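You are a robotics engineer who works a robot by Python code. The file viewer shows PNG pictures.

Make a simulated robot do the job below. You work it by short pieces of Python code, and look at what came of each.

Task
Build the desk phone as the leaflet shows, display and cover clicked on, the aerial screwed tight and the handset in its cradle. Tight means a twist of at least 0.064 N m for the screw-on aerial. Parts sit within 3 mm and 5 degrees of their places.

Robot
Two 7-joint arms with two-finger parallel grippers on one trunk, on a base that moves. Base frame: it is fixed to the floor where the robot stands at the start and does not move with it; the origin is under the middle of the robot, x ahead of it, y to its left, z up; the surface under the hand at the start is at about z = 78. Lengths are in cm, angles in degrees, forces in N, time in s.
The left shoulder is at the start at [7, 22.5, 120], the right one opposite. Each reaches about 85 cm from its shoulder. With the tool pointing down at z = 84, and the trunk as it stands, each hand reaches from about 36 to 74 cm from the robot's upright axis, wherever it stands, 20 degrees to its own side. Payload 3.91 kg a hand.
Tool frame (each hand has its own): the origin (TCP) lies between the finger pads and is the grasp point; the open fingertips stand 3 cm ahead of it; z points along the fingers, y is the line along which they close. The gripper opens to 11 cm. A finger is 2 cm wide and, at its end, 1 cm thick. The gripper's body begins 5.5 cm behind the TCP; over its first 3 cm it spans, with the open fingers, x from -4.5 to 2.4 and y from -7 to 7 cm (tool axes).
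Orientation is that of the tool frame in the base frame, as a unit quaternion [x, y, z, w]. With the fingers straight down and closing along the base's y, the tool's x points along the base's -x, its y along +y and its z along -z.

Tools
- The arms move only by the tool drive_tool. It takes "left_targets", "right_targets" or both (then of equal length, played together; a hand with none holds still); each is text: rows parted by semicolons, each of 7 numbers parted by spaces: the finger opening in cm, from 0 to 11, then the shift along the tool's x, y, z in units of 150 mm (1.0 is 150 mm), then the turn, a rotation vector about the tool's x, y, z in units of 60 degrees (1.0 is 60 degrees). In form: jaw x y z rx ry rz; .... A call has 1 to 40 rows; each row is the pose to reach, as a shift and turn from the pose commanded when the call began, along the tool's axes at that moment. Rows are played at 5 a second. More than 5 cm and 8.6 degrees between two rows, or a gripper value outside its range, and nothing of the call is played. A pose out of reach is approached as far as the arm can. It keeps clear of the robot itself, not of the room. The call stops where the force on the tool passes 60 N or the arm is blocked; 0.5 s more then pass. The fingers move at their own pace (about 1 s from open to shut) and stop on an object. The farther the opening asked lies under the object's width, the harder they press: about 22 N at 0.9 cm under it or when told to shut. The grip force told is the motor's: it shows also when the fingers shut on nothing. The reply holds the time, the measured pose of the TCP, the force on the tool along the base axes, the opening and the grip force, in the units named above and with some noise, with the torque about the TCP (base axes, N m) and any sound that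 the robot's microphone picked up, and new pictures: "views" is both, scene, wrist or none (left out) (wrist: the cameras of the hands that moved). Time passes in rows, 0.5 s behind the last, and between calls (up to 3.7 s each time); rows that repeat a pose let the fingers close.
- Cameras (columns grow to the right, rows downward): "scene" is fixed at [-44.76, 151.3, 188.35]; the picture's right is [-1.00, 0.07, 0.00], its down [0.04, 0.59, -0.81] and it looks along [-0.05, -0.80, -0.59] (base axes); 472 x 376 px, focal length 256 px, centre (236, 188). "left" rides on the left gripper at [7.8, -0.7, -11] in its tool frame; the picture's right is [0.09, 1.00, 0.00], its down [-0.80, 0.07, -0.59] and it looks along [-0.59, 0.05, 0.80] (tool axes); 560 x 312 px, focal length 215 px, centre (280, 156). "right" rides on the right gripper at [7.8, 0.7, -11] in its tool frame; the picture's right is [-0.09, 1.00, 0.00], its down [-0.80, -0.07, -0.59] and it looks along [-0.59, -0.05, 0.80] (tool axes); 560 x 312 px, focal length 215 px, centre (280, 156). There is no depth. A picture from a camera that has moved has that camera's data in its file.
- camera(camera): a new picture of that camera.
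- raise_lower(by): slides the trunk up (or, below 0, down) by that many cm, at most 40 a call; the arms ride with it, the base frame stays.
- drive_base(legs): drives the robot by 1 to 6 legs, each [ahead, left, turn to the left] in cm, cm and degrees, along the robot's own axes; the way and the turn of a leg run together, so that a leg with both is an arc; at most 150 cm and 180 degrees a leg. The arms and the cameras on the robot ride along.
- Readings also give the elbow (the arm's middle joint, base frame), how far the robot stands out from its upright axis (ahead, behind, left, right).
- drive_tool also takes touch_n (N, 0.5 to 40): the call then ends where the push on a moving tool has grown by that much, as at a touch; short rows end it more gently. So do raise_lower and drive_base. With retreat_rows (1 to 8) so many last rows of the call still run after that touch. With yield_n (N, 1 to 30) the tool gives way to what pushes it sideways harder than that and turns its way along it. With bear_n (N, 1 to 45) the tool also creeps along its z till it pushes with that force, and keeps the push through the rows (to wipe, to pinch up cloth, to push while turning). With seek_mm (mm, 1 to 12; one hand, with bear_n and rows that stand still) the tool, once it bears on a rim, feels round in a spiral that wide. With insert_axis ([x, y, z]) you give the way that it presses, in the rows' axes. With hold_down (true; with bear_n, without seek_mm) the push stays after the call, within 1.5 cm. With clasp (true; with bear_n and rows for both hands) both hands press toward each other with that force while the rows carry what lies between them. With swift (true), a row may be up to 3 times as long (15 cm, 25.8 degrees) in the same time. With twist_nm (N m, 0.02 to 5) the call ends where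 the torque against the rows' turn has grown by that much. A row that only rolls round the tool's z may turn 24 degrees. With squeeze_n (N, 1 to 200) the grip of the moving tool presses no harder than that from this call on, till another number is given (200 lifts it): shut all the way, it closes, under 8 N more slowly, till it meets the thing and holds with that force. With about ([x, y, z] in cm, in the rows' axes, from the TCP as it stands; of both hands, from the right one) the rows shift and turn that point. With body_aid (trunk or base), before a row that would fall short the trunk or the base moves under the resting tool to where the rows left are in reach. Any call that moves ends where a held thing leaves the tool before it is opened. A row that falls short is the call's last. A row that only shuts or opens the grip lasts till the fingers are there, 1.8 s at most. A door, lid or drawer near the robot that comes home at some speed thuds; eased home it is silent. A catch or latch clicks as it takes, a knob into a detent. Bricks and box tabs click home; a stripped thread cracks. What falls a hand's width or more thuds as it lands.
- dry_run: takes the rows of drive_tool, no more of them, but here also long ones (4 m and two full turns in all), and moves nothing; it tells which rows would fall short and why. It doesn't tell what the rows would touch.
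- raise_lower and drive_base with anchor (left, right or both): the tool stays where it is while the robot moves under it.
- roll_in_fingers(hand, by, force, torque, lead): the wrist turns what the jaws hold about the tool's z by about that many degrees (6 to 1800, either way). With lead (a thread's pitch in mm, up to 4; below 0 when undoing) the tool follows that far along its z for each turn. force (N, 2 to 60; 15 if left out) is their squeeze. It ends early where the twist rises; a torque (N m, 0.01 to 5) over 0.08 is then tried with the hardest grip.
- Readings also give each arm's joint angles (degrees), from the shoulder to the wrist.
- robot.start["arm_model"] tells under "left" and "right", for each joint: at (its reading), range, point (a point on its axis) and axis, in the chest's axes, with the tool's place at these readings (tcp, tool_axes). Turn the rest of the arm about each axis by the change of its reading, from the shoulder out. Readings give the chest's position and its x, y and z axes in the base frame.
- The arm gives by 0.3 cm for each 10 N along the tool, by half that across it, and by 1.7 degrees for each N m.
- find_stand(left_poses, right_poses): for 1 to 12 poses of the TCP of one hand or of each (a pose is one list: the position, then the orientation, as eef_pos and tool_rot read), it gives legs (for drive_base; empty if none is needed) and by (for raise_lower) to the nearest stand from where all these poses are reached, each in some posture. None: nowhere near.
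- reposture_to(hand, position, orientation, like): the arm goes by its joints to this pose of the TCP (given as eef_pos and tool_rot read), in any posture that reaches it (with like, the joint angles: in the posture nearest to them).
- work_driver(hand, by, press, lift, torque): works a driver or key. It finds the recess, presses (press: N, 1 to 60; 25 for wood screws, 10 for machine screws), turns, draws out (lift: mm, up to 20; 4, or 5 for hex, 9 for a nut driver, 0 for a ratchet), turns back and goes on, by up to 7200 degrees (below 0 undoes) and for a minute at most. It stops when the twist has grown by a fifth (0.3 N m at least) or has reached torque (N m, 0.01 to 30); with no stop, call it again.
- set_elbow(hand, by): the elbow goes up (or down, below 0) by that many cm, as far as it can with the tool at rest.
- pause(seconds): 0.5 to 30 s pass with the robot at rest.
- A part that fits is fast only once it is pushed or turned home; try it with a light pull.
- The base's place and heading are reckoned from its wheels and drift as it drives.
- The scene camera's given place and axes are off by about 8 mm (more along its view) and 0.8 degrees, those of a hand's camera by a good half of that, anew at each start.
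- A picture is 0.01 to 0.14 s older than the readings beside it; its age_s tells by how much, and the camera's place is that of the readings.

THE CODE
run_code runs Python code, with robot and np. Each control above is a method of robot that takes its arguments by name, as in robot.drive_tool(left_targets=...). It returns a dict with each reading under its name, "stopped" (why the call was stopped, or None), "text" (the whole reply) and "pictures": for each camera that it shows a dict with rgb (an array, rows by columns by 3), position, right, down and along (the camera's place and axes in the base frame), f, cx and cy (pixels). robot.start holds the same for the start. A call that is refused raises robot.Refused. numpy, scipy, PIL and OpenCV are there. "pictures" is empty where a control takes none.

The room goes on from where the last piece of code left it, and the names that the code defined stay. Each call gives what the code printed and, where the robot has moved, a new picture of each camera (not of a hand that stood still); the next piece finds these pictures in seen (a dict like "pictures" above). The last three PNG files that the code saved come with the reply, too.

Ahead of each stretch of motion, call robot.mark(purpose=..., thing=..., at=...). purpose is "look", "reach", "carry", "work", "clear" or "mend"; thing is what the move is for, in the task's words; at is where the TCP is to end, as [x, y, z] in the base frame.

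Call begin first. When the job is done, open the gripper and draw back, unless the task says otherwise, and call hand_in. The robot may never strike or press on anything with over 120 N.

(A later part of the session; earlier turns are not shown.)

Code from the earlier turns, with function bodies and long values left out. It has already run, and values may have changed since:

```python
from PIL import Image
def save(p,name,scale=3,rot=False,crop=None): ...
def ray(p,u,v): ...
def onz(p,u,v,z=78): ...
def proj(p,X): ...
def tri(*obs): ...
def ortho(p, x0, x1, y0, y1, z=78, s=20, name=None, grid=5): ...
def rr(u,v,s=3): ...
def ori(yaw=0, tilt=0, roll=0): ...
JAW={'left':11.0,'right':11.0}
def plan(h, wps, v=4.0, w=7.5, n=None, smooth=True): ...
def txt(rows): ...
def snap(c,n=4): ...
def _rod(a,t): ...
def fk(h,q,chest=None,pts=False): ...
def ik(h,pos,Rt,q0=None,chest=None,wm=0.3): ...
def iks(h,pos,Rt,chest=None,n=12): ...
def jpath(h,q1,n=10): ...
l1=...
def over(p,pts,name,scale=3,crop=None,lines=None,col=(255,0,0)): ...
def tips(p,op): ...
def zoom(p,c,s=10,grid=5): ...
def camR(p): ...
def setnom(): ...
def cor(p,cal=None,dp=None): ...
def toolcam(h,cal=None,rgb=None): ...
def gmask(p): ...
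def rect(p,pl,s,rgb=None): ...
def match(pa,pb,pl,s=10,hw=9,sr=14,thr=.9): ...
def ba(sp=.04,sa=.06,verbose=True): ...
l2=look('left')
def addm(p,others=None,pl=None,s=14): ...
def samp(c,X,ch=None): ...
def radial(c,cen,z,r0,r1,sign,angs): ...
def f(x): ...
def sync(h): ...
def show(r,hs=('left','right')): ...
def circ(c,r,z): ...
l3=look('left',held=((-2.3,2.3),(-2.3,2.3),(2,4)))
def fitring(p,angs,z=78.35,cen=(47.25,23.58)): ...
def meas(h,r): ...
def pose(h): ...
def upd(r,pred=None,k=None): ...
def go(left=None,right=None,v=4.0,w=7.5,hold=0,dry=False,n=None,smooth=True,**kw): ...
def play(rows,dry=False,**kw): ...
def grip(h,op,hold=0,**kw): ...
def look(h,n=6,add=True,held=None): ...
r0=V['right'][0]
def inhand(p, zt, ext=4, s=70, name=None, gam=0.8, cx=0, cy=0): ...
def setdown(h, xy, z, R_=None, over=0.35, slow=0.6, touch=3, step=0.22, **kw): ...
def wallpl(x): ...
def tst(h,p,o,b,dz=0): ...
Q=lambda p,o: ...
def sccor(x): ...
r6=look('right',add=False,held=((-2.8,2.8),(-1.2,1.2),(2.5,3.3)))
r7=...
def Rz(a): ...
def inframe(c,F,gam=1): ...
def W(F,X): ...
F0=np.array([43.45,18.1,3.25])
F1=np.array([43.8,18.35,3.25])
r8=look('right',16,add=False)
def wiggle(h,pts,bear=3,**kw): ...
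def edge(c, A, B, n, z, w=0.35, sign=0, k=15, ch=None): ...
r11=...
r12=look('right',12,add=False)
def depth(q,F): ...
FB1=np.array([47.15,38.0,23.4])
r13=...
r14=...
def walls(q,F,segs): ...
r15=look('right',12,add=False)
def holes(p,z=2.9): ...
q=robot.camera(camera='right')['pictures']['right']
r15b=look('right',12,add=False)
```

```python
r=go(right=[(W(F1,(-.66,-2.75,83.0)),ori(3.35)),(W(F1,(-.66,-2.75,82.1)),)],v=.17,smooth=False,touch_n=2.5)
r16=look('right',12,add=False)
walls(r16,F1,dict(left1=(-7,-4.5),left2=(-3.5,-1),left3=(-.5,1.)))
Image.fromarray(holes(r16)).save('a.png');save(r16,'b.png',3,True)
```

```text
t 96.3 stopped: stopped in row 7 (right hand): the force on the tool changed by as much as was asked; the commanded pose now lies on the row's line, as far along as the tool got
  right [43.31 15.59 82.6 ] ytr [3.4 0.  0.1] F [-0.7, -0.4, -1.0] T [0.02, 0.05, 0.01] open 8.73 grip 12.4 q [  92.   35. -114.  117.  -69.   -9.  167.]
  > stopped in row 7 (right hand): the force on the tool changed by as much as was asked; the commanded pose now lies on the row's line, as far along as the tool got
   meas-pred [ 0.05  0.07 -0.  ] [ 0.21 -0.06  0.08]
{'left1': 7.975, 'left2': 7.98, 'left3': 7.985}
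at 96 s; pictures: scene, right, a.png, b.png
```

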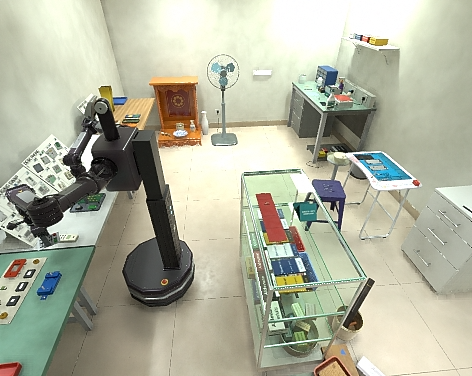

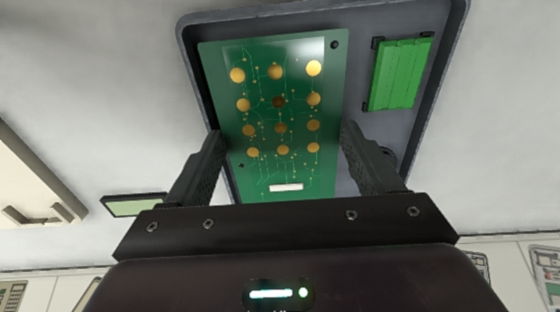

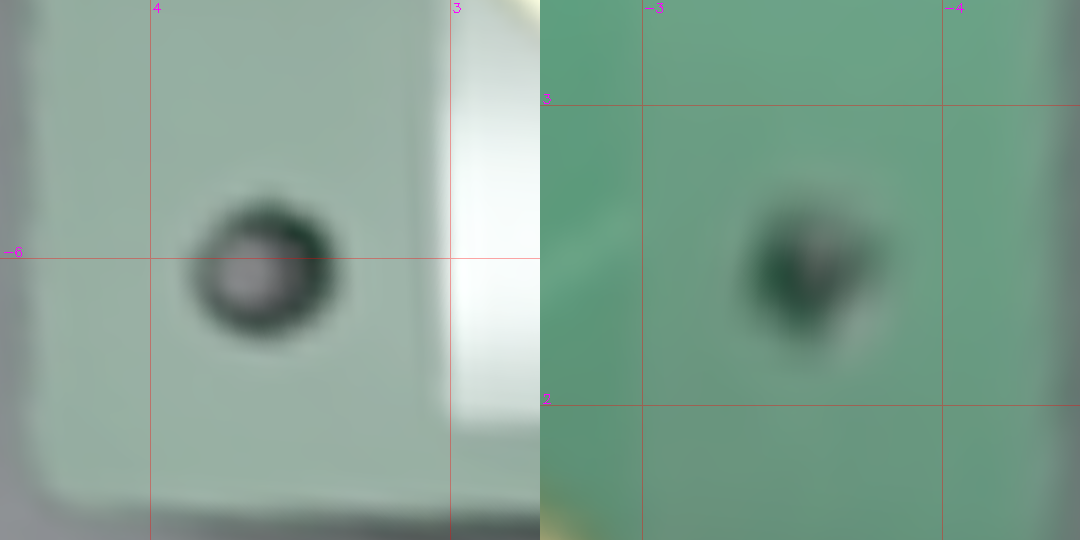

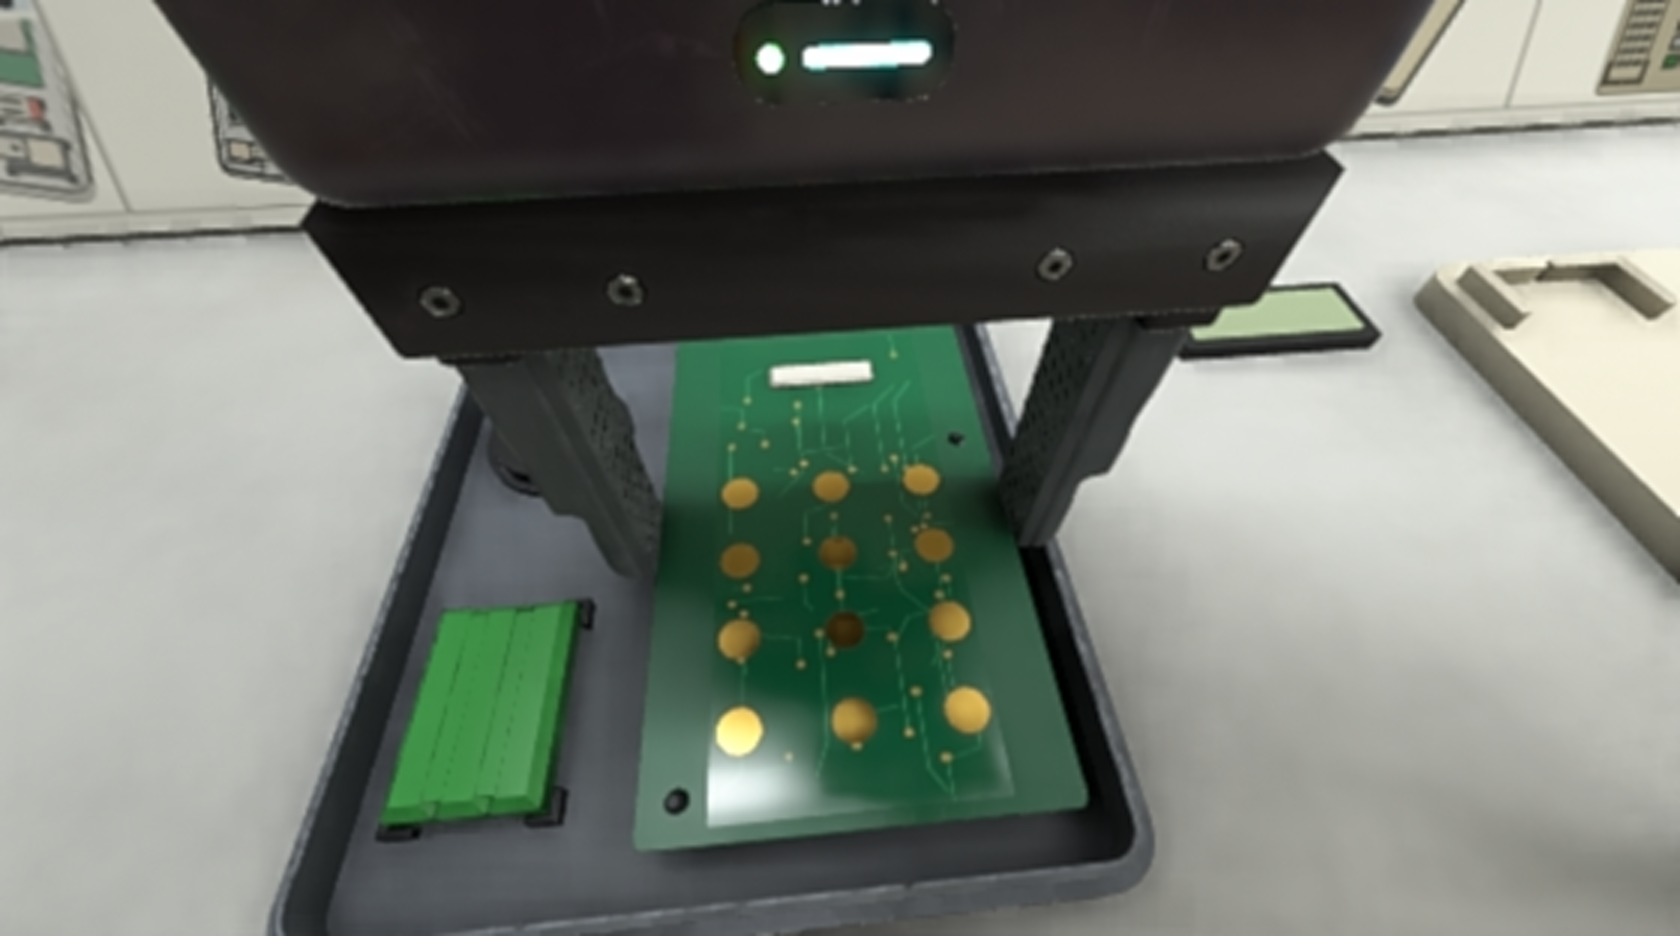

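```python
robot.mark(purpose='clear',thing='circuit board',at=list(pose('right')[0]+[0,0,4]))
r=play({'right':[[9.25,0,0,-.03/15,0,0,0]]*2})
r17=look('right',12,add=False)
walls(r17,F1,dict(left1=(-7,-4.5),left2=(-3.5,-1),left3=(-.5,1.)))
save(r17,'b.png',3,True)
ortho(inframe(cor(r17),F1,.7),-10,10,-9.5,9.5,s=60,z=79.42,grid=1,name='a.png')
def blob(c,uv,z,rad=.75,ch=(1,0,-1)):
    g=np.mgrid[-rad:rad:41j,-rad:rad:41j].transpose(1,2,0);uv=np.array(uv,float)
    for i in range(3):
        v=samp(c,np.concatenate([g+uv,np.full((41,41,1),z)],-1),ch);m=np.linalg.norm(g,axis=-1)<rad
        lo,hi=np.percentile(v[m],[20,85]);w=np.clip((v-lo)/(hi-lo)*2-.5,0,1)*m;uv=uv+(g*w[...,None]).sum((0,1))/w.sum()
    return uv
def pads(q,F,z,u0,v0):
    c=inframe(cor(q),F);G=np.array([[u0-2*i,v0+2.4*j] for i in range(4) for j in(-1,0,1)]);B=np.array([blob(c,g,z,ch=(1,-.7,0)) for g in G])
    A=np.linalg.lstsq(np.c_[G-G.mean(0),np.ones(12)],B,rcond=None)[0];sc=(A[0,0]+A[1,1])/2;o=c['position']
    print('scale %.4f %.4f'%(A[0,0],A[1,1]),'yaw %.2f'%np.degrees((A[0,1]-A[1,0])/2),'z %.2f'%(o[2]-(o[2]-z)/sc),'centre',o[:2]+(A[2]-o[:2])/sc)
pads(r17,F1,79.42,.52,-2.74);pads(r16,F1,79.7,.52,-2.74);pads(r13,FB1,78.55,1.1,.2)
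```

```text
t 97.7 stopped: None
  right [43.31 15.59 82.64] ytr [ 3.4 -0.   0. ] F [0.2, 1.0, -0.4] T [-0.01, -0.01, -0.01] open 9.23 grip 0.1 q [  92.   34. -114.  116.  -69.   -8.  167.]
   meas-pred [-0.02 -0.    0.02] [-0.17  0.18 -0.01]
{'left1': 8.005, 'left2': 8.025, 'left3': 8.04}
scale 1.0039 0.9988 yaw 0.39 z 79.44 centre [-2.56 -2.65]
scale 1.0055 1.0022 yaw 0.33 z 79.75 centre [-2.51 -2.7 ]
scale 1.0027 1.0009 yaw 0.39 z 78.58 centre [-1.86  0.2 ]
at 98 s; pictures: scene, right, b.png, a.png
```

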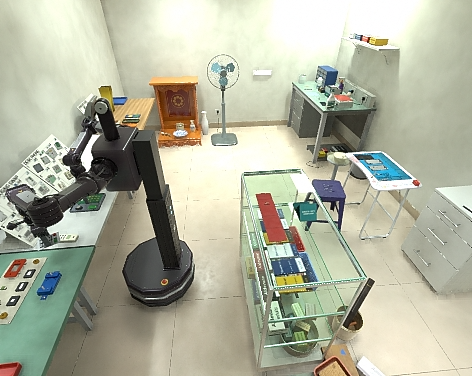

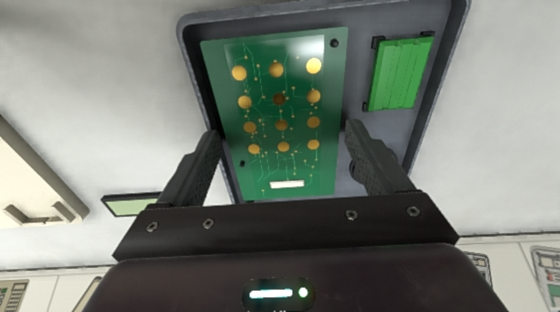

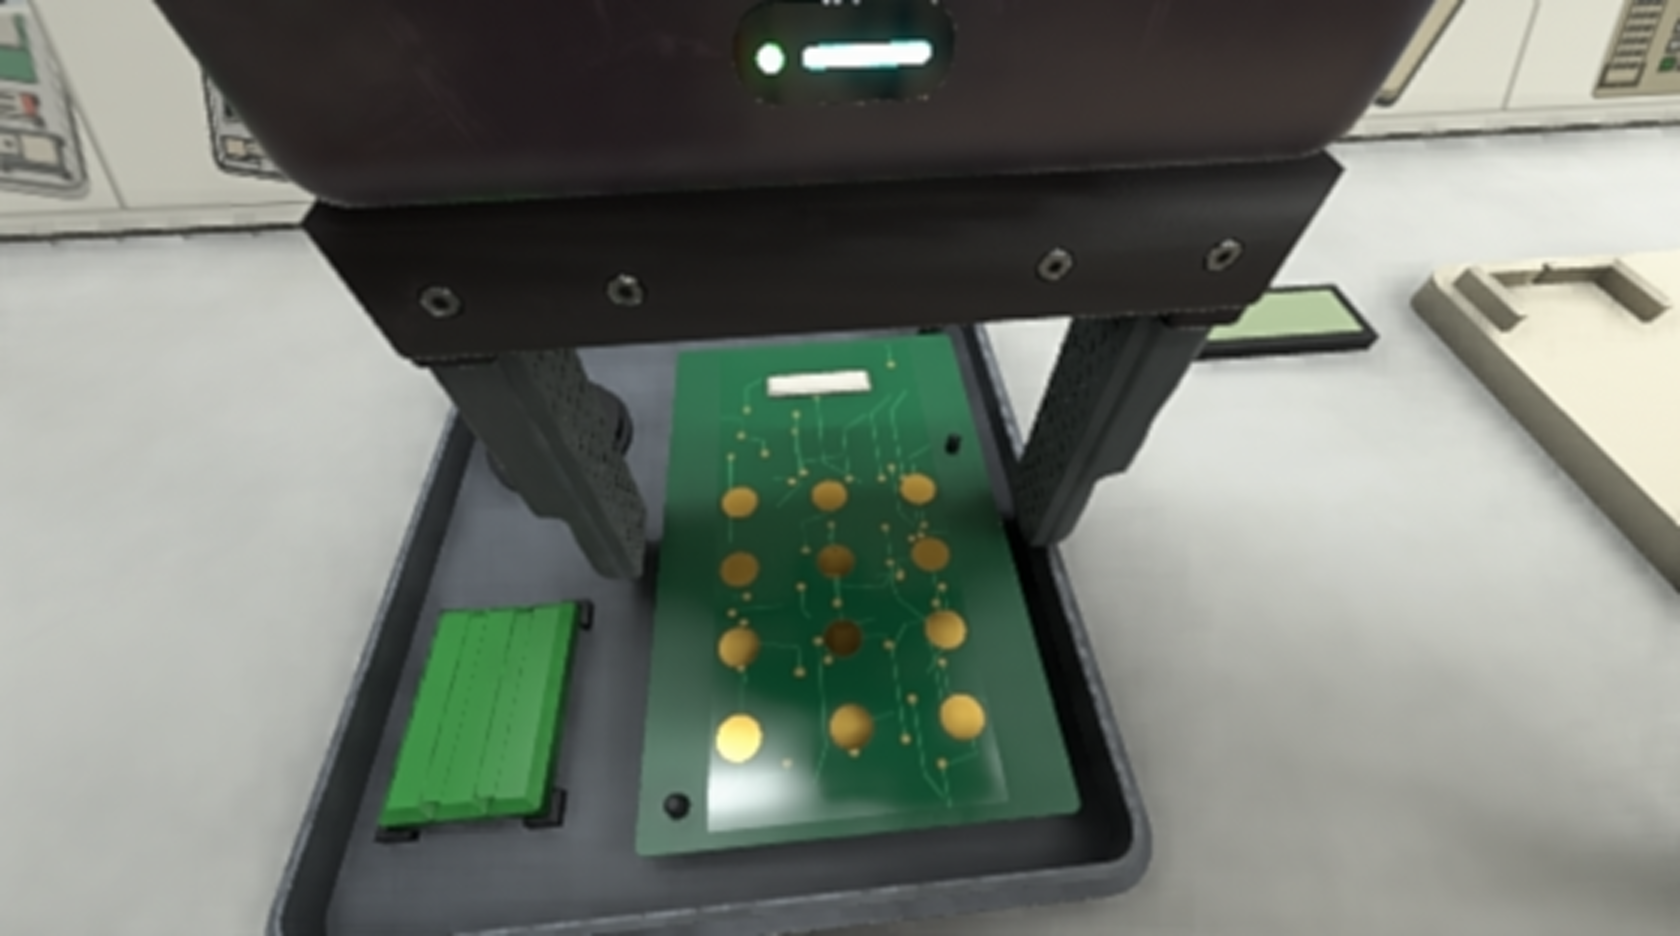

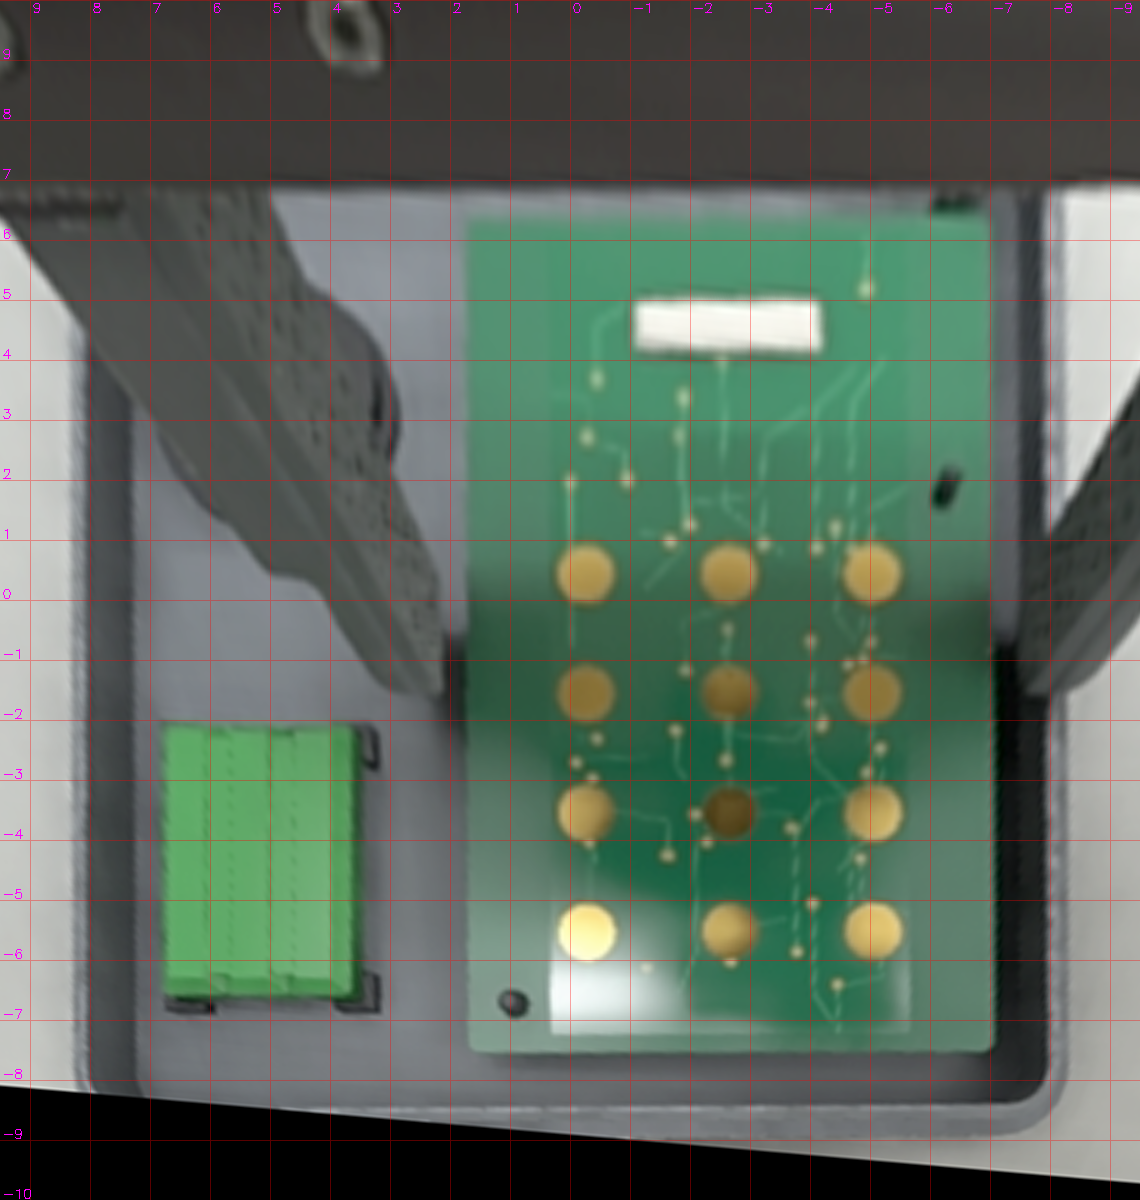

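```python
t=pose('right')[0];FD=np.array([52.25,0.1,3.25])
a=dict(right=[((t[0],t[1],85.5),),((45,12.5,87),None,9),((51.5,1.5,86.5),ori(3.25),8.4),((52.25,0.1,84.5),None,8.4)],v=3,hold=1)
if go(**a,dry=True):
    robot.mark(purpose='reach',thing='display',at=[52.25,0.1,81.2])
    go(**a)
    r18=look('right',add=False);save(r18,'a.png',3,True)
    Image.fromarray(np.vstack([np.hstack([ortho(inframe(cor(q),F,.6),-2.5,2.5,-4.5,4.5,s=90,z=z,grid=.5) for z in(78,78.6)]) for q,F in((r18,FD),(r6,FD),(r17,FD))])).save('b.png')
```

```text
10 rows: every row is in reach
t 100.5 stopped: None
  right [52.24  0.13 84.45] ytr [ 3.3 -0.  -0. ] F [-0.1, -0.3, 0.0] T [0.01, -0.02, 0.02] open 8.46 grip 0.1 q [  98.   53. -118.  103.  -69.    0.  135.]
   meas-pred [-0.04  0.1  -0.16] [-0.06  0.09  0.1 ]
at 101 s; pictures: scene, right, a.png, b.png
```

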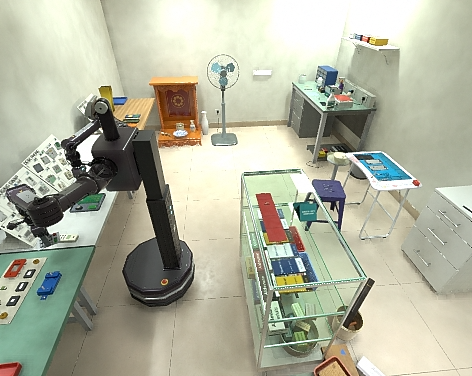

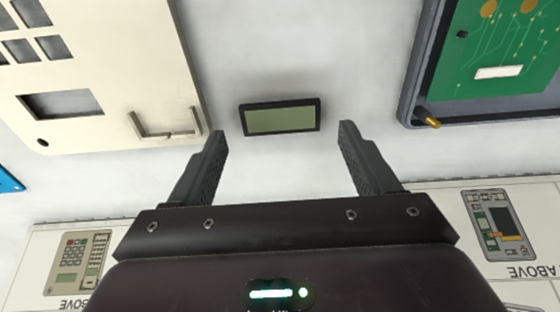

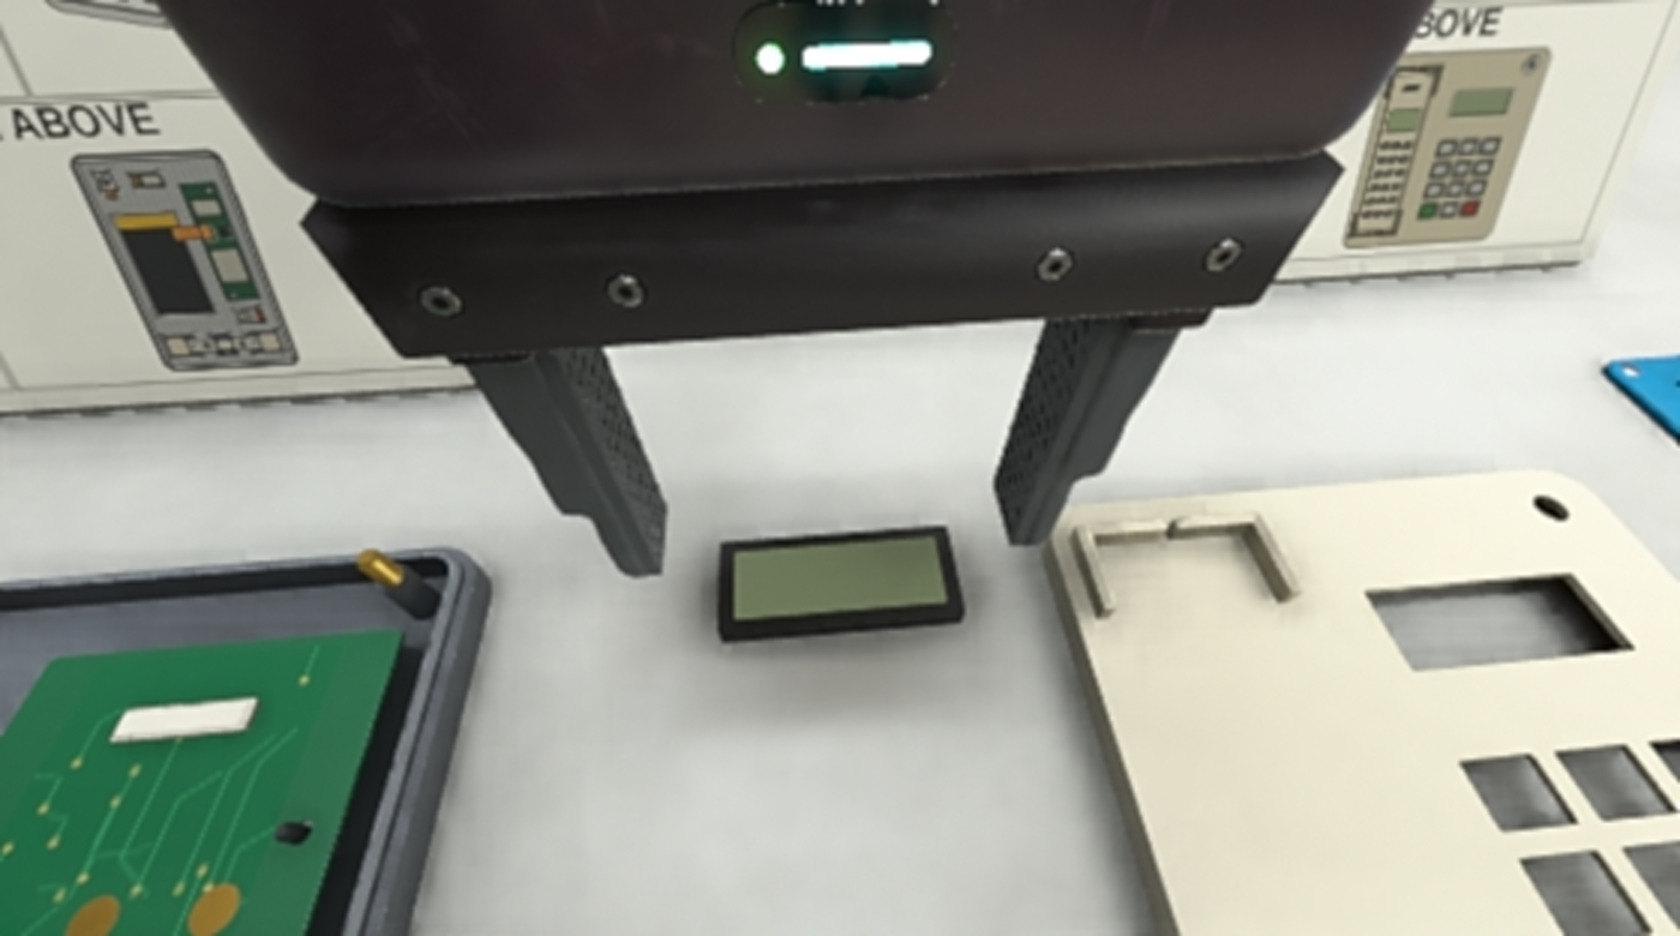

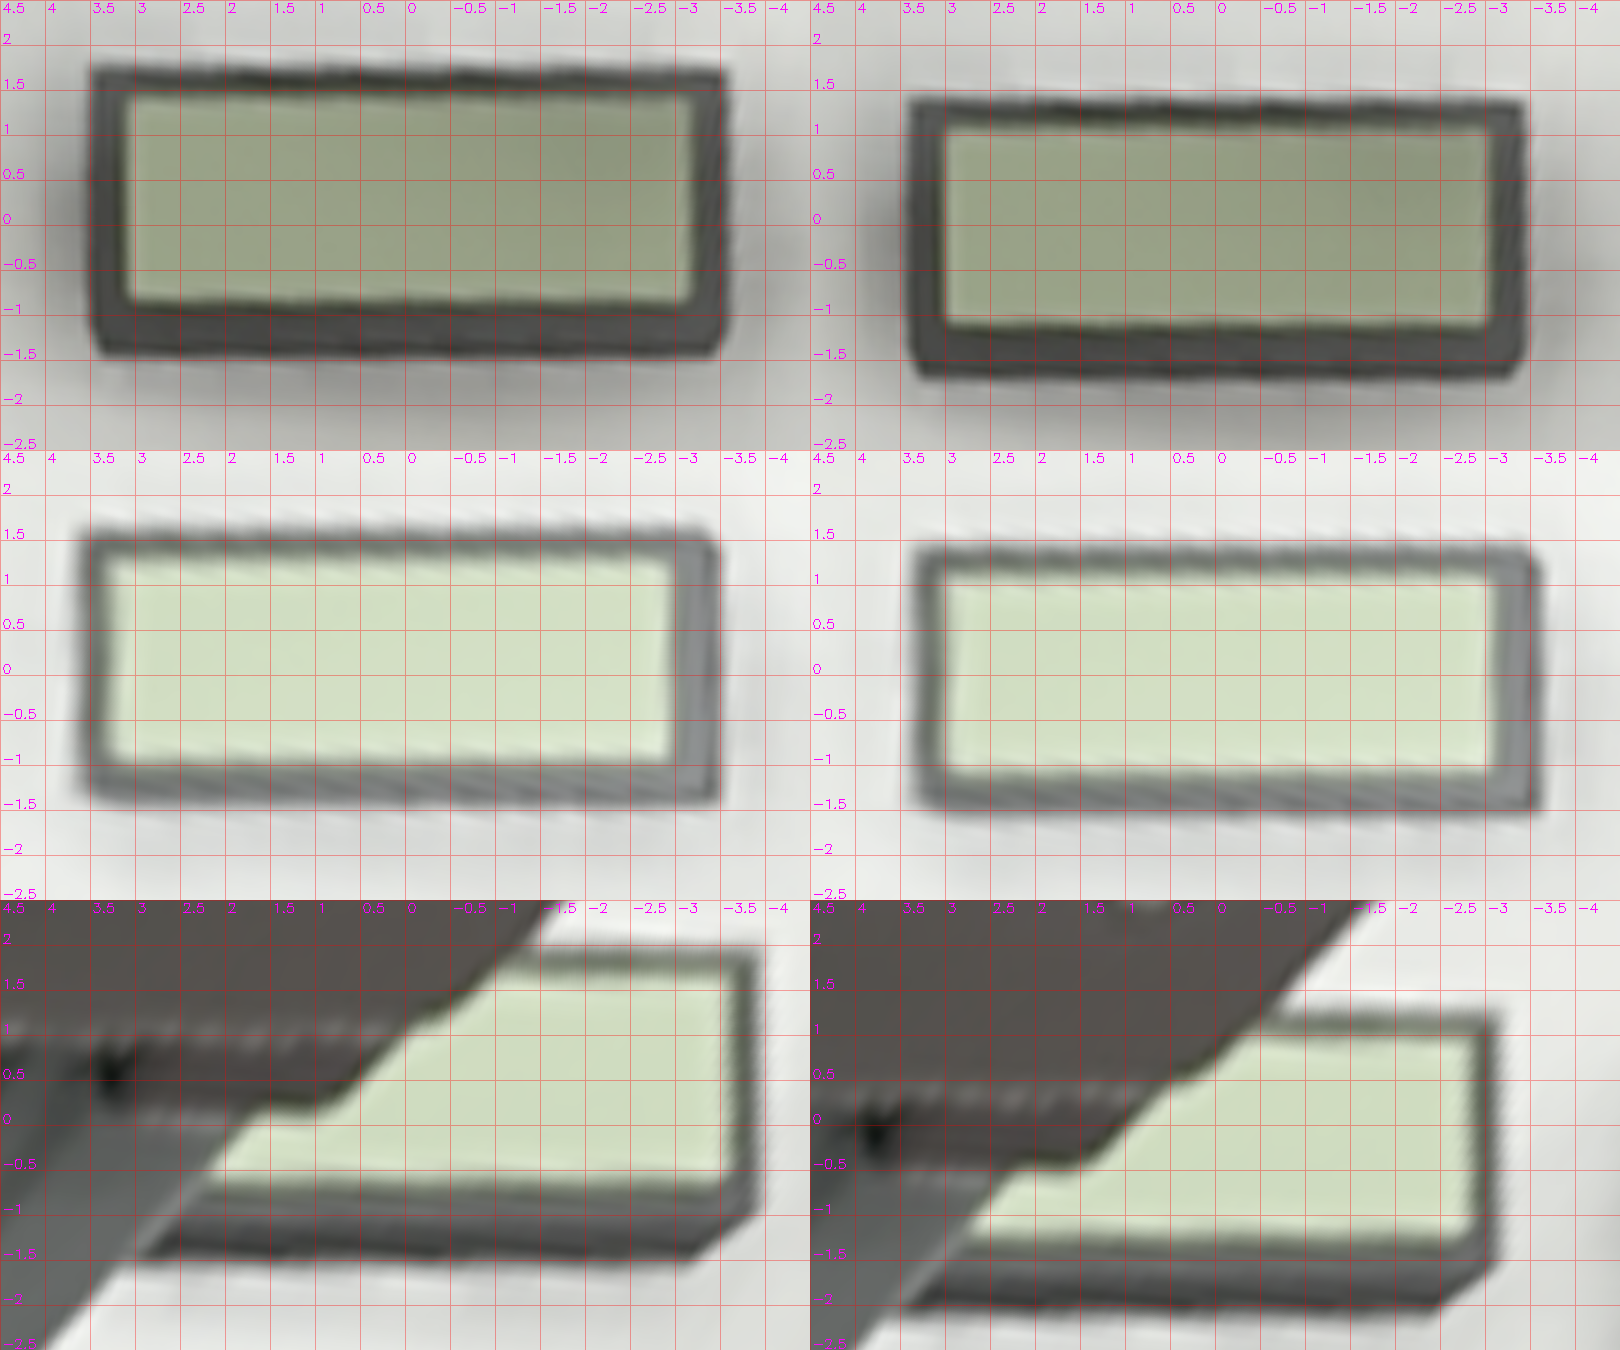

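```python
JAW['right']=8.0
r=setdown('right',W(FD,(0.02,-.03)),81.2,ori(3.25),over=0,slow=.4,step=.2)
r=grip('right',0,squeeze_n=200)
gd=pose('right');pd0=look('right',add=False)
inhand(pd0,2.65,4.5,90,name='a.png')
Image.fromarray(np.vstack([np.hstack([ortho(inframe(cor(q),F1,1.6),3,6.5,-5,-.5,s=170,z=z,grid=.5) for z in(79.44,79.7)]) for q in(r17,r18)])).save('b.png')
walls(r18,F1,dict(top=(-5,0)))
```

```text
t 102.5 stopped: None
  right [52.27  0.06 81.21] ytr [ 3.1 -0.1 -0. ] F [0.5, 0.5, 0.5] T [0.0, 0.0, 0.03] open 8.03 grip 0.1 q [  94.   52. -118.  100.  -65.   -2.  134.]
   meas-pred [-0.01 -0.05  0.02] [-0.07  0.21 -0.36]
t 104.2 stopped: None
  right [52.27  0.04 81.24] ytr [ 3.  -0.  -0.1] F [0.3, -0.1, 0.2] T [0.03, 0.0, 0.03] open 6.96 grip 22.1 q [  94.   52. -118.  100.  -65.   -2.  134.]
  > right_mean force: [0.04, -0.03, -0.06]
   meas-pred [ 0.02 -0.05  0.1 ] [-0.13 -0.17 -0.26]
{'top': 8.585}
at 104 s; pictures: scene, right, a.png, b.png
```

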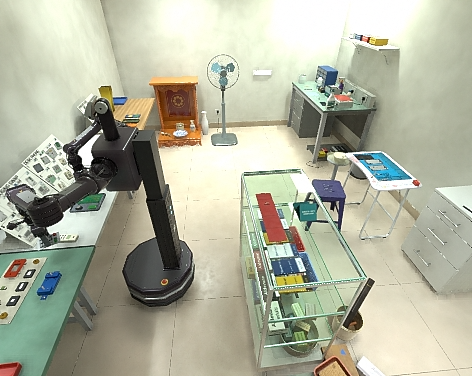

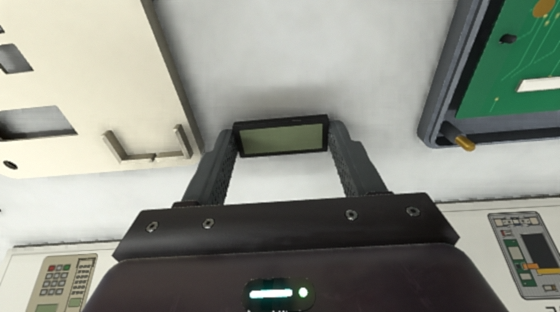

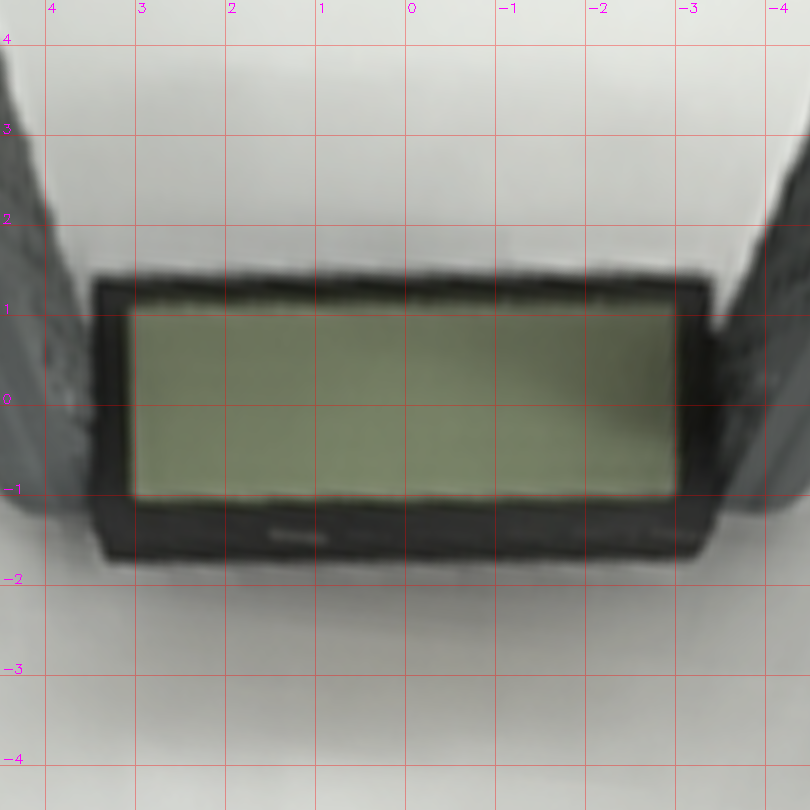

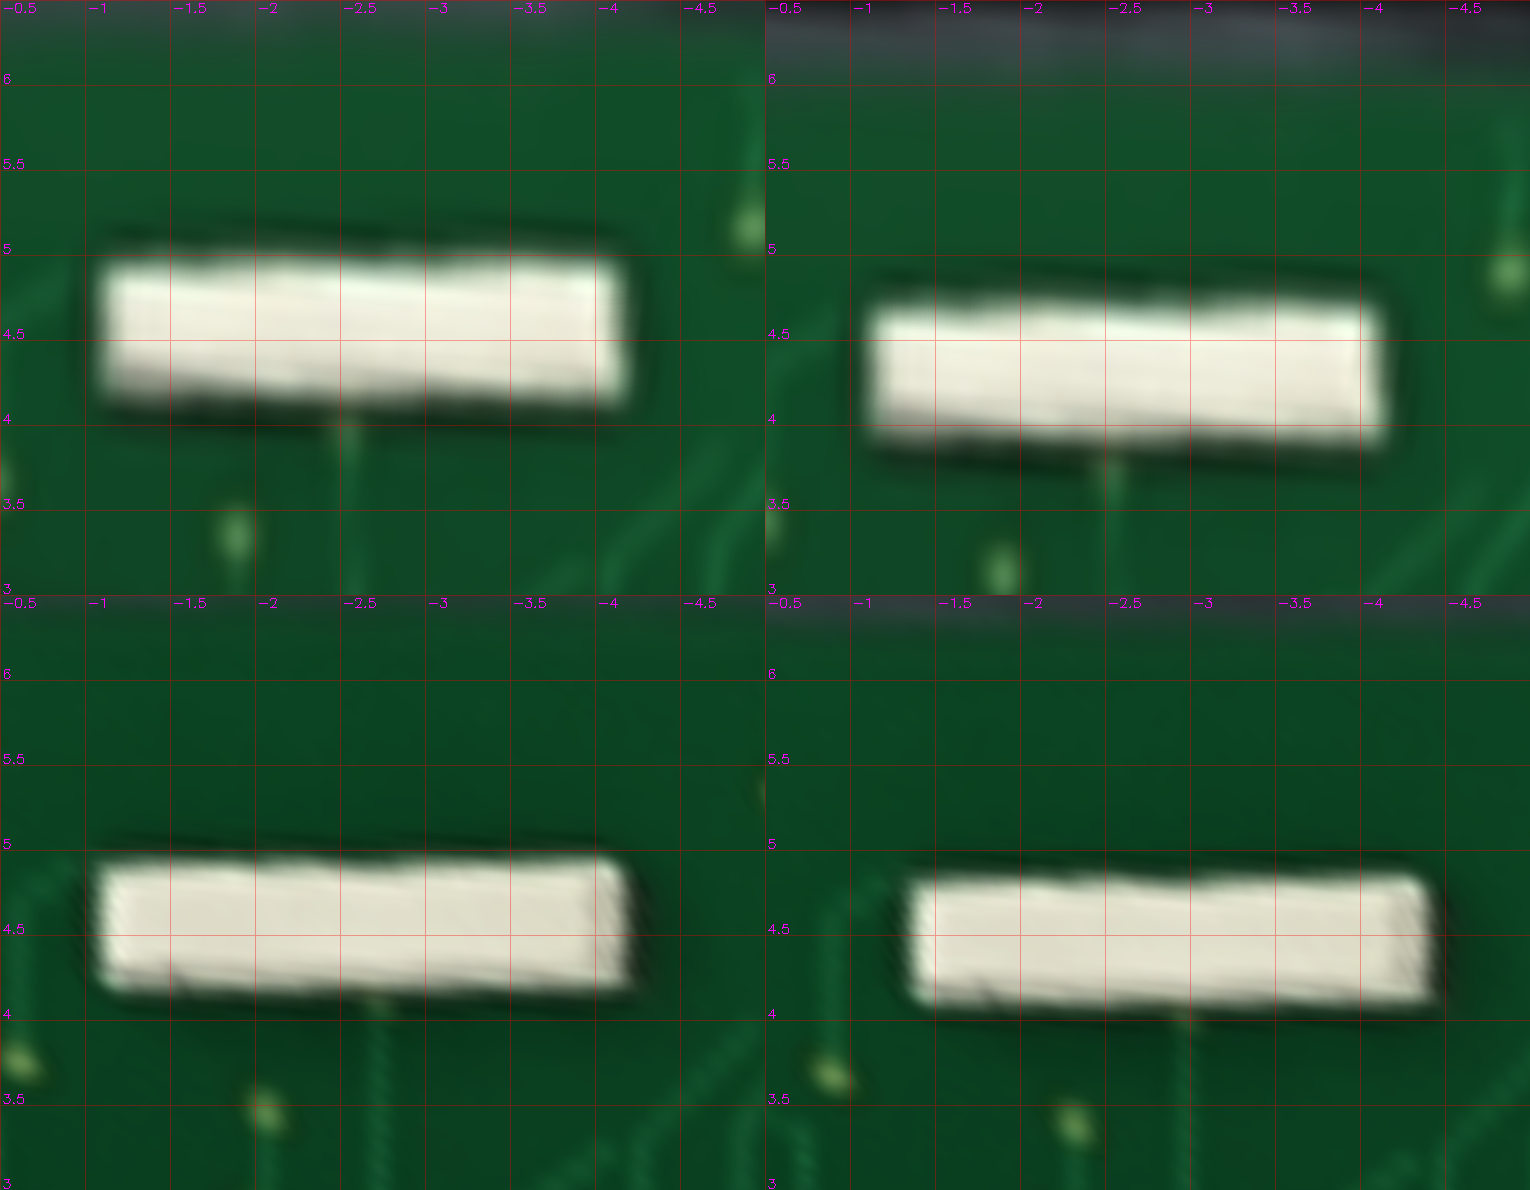

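```python
robot.mark(purpose='carry',thing='display',at=list(W(F1,(4.42,-2.67,82.7))))
t=pose('right')[0]
go(right=[((t[0],t[1],84),),((51.5,3.5,86.3),),(W(F1,(4.42,-4.2,86.3)),ori(3.5)),(W(F1,(4.42,-2.67,84.6)),),(W(F1,(4.42,-2.67,83.4)),)],v=2.5,hold=2)
def pads(q,F,z,u0,v0,rows=4):
    c=inframe(cor(q),F);G=np.array([[u0-2*i,v0+2.4*j] for i in range(rows) for j in(-1,0,1)]);B=np.array([blob(c,g,z,ch=(1,-.7,0)) for g in G])
    g=(G-[u0-3,v0])@[1,1j];b=B@[1,1j];k,t=np.linalg.lstsq(np.c_[g,np.ones(len(g))],b,rcond=None)[0];sc=abs(k);o=c['position']
    print('scale %.4f'%sc,'yaw %.2f'%np.degrees(np.angle(k)),'z %.2f'%(o[2]-(o[2]-z)/sc),'centre',o[:2]+(np.array([t.real,t.imag])-o[:2])/sc,'row1',B[:3].mean(0),'res',np.abs(k*g+t-b).max().round(3))
def loc(h,F): return Rz(-F[2]).apply(pose(h)[0]-[F[0],F[1],0])
r19=look('right',add=False);save(r19,'a.png',3,True)
pads(r19,F1,79.44,.44,-2.66,2);print(loc('right',F1));walls(r19,F1,dict(top=(-1,3),left1=(-2.5,0),left2=(.5,3)))
ortho(inframe(cor(r19),F1,.7),-4,10,-9.5,3,s=80,z=79.44,grid=1,name='b.png');inhand(r19,2.68,4.5,90,name='c.png')
```

```text
t 106.9 stopped: None
  right [48.28 15.98 83.37] ytr [3.5 0.1 0.1] F [1.6, 0.0, 0.0] T [0.01, -0.01, 0.02] open 6.96 grip 22.7 q [  92.   32. -112.  107.  -69.   -4.  161.]
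  > right_mean force: [0.29, 0.31, -0.13]
   meas-pred [-0.23  0.14 -0.08] [ 0.21 -0.15 -0.13]
scale 1.0068 yaw 1.54 z 79.54 centre [-2.55 -2.82] row1 [ 0.49 -2.77] res 0.141
[ 4.34 -2.62 83.37]
{'top': 8.545, 'left1': 7.875, 'left2': 7.89}
at 107 s; pictures: scene, right, a.png, b.png, c.png
```

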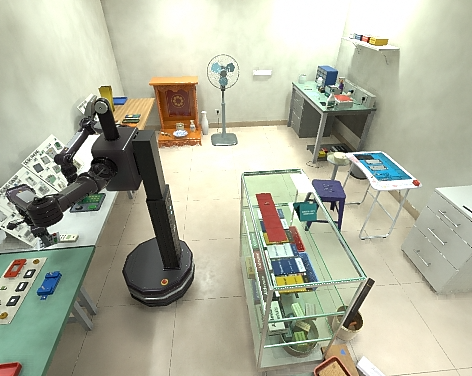

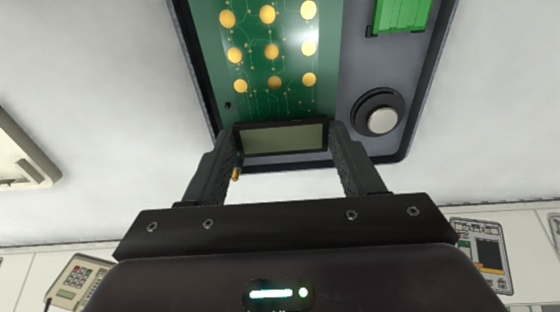

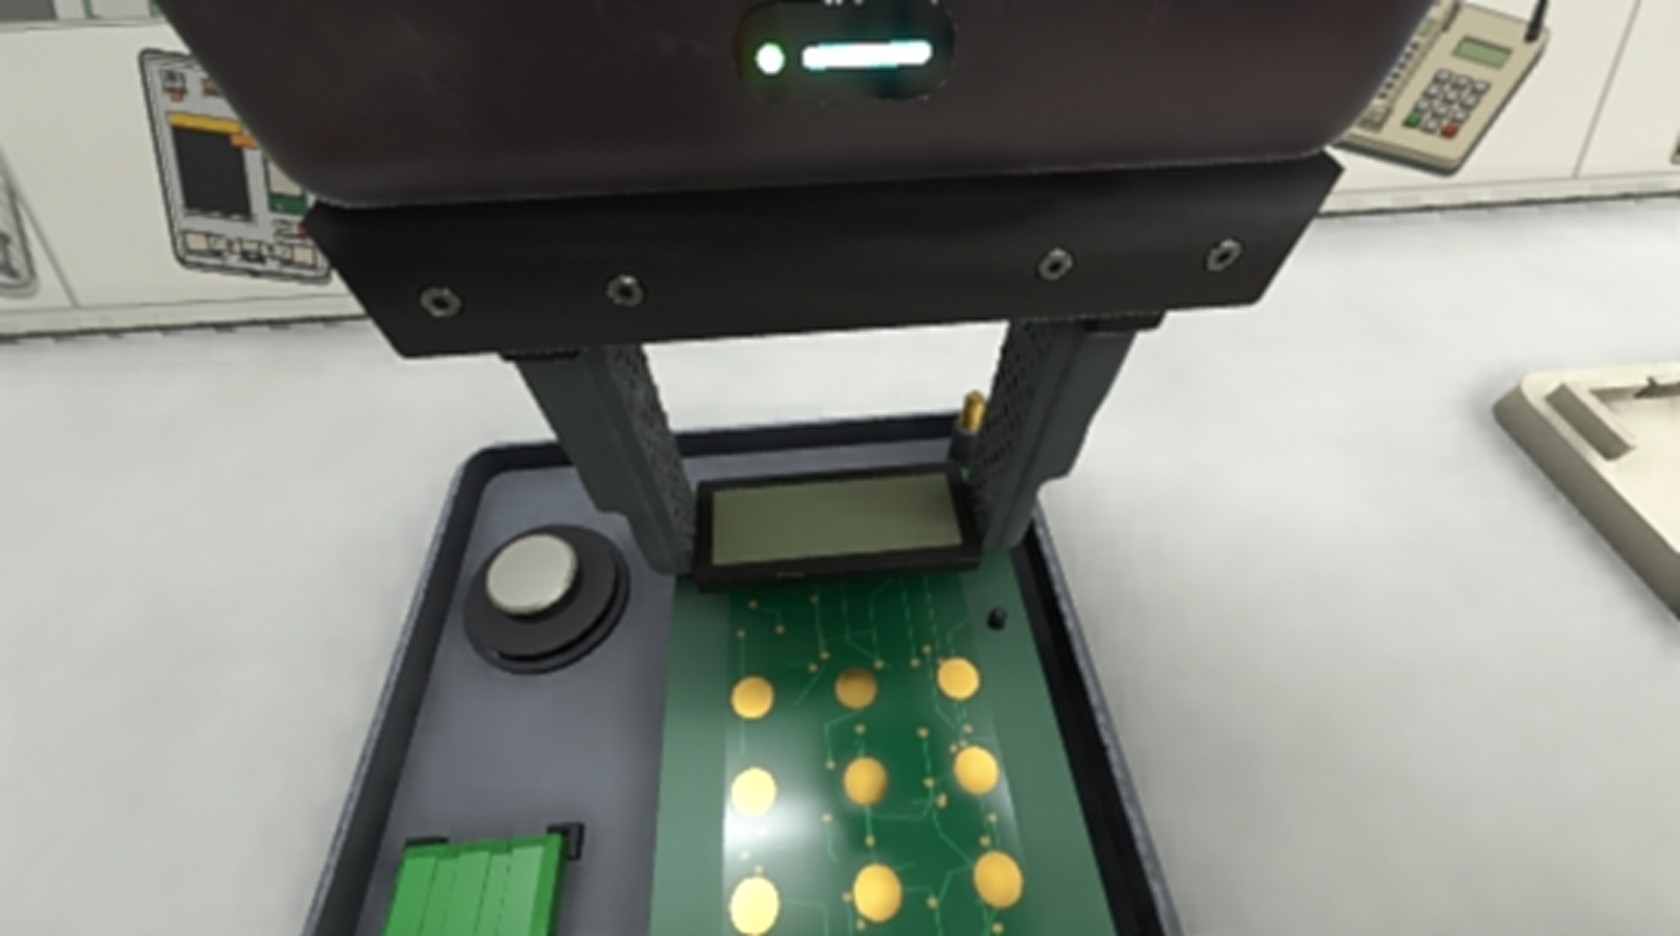

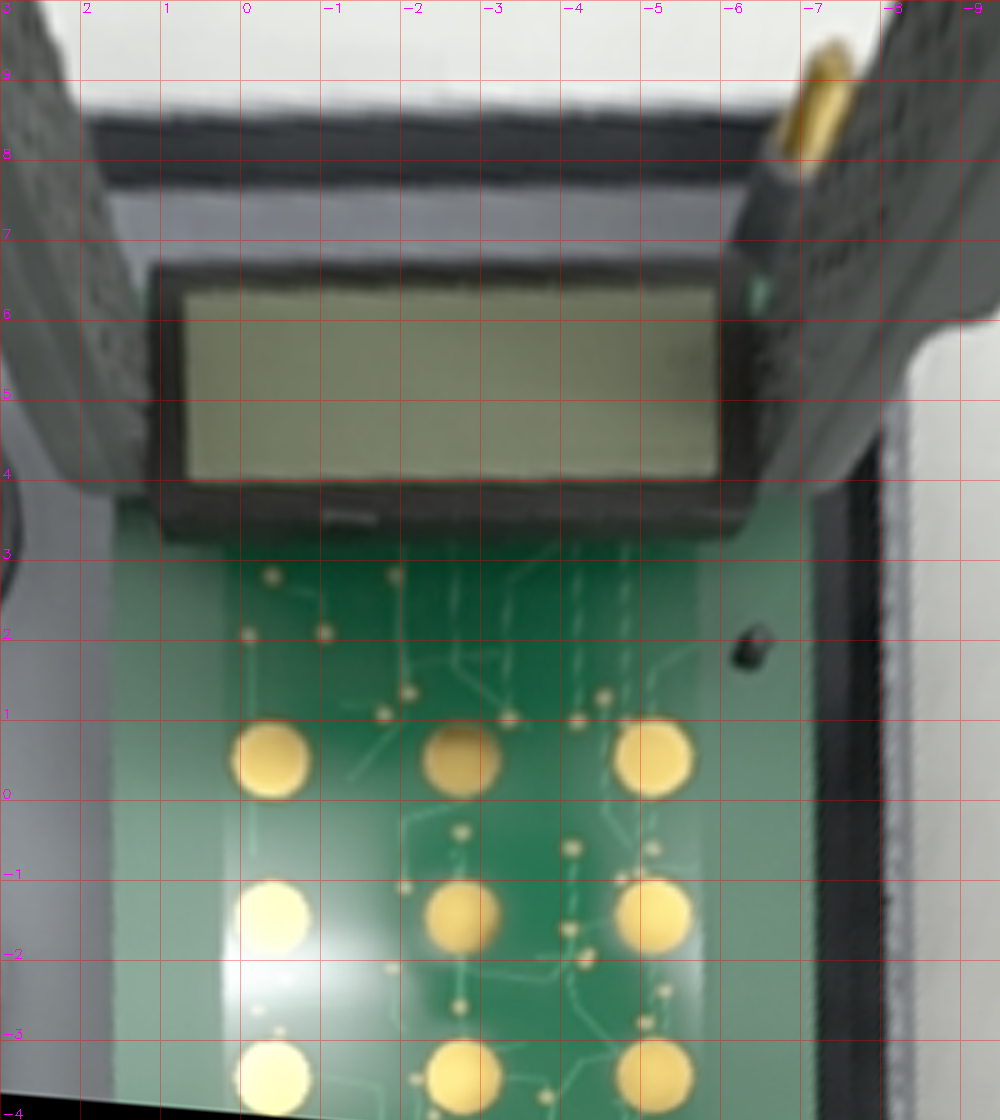

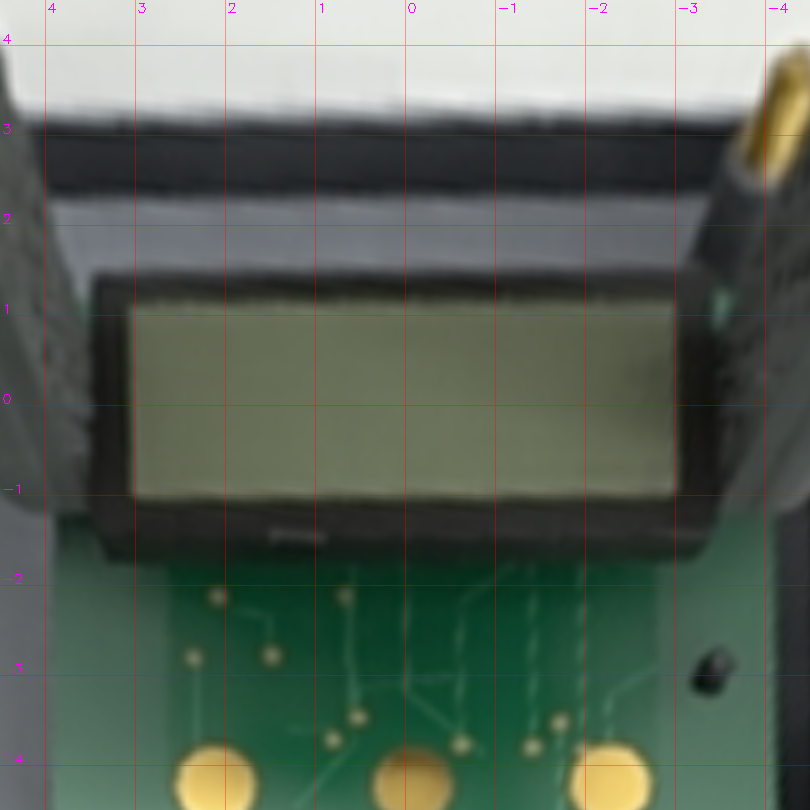

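```python
r=go(right=[(W(F1,(4.49,-2.77,83.2)),ori(3.5)),(W(F1,(4.49,-2.77,82.4)),)],v=.17,smooth=False,touch_n=3)
print(r['text'])
r20=look('right',add=False);print(loc('right',F1))
ortho(inframe(cor(r20),F1,.7),-4,10,-9.5,3,s=80,z=79.44,grid=1,name='b.png')
```

```text
t 109.3 stopped: stopped in row 8 (right hand): the force on the tool changed by as much as was asked; the commanded pose now lies on the row's line, as far along as the tool got
  right [48.42 15.84 82.66] ytr [3.5 0.1 0.1] F [-0.4, 0.1, -0.4] T [0.0, -0.01, -0.01] open 6.96 grip 21.3 q [  92.   32. -112.  106.  -69.   -5.  160.]
  > heard: snap
  > stopped in row 8 (right hand): the force on the tool changed by as much as was asked; the commanded pose now lies on the row's line, as far along as the tool got
   meas-pred [-0.06  0.   -0.  ] [ 0.2  -0.14 -0.14]
t: 109.3
left_eef_pos: [42.92, 61.0, 92.71]
left_tool_rot: [0.965, 0.261, -0.002, 0.002]
left_force: [1.3, 0.5, -0.3]
left_ft_torque: [0.03, 0.03, 0.01]
left_opening: 6.45
left_grip_force: 12.1
left_joint angles: [131.2, 76.2, -135.9, 123.6, -80.3, 4.6, -16.0]
left_elbow: [20.24, 78.45, 124.28]
right_eef_pos: [48.42, 15.88, 82.63]
right_tool_rot: [-0.029, 1.0, 0.001, 0.002]
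right_force: [-0.4, 0.1, -0.4]
right_ft_torque: [0.0, -0.01, -0.01]
right_opening: 6.96
right_grip_force: 21.3
right_joint angles: [91.5, 31.9, -112.1, 106.2, -68.8, -4.8, 160.1]
right_elbow: [39.97, -9.68, 119.66]
right joints allow a turn about the tool's z of: [10.0, -340.0]
trunk travel left (down, up): [-69.1, 24.9]
robot x, y, heading: [5.82, 26.88, 0.3]
stands out: [47.8, 26.5, 58.9, 43.9]
chest position: [6.7, 27.02, 119.61]
chest axes: [[1.0, 0.0059, -0.0037], [-0.0059, 1.0, -0.0011], [0.0037, 0.0011, 1.0]]
heard: snap
stopped in row 8 (right hand): the force on the tool changed by as much as was asked; the commanded pose now lies on the row's line, as far along as the tool got
[ 4.47 -2.77 82.66]
at 109 s; pictures: scene, right, b.png
```

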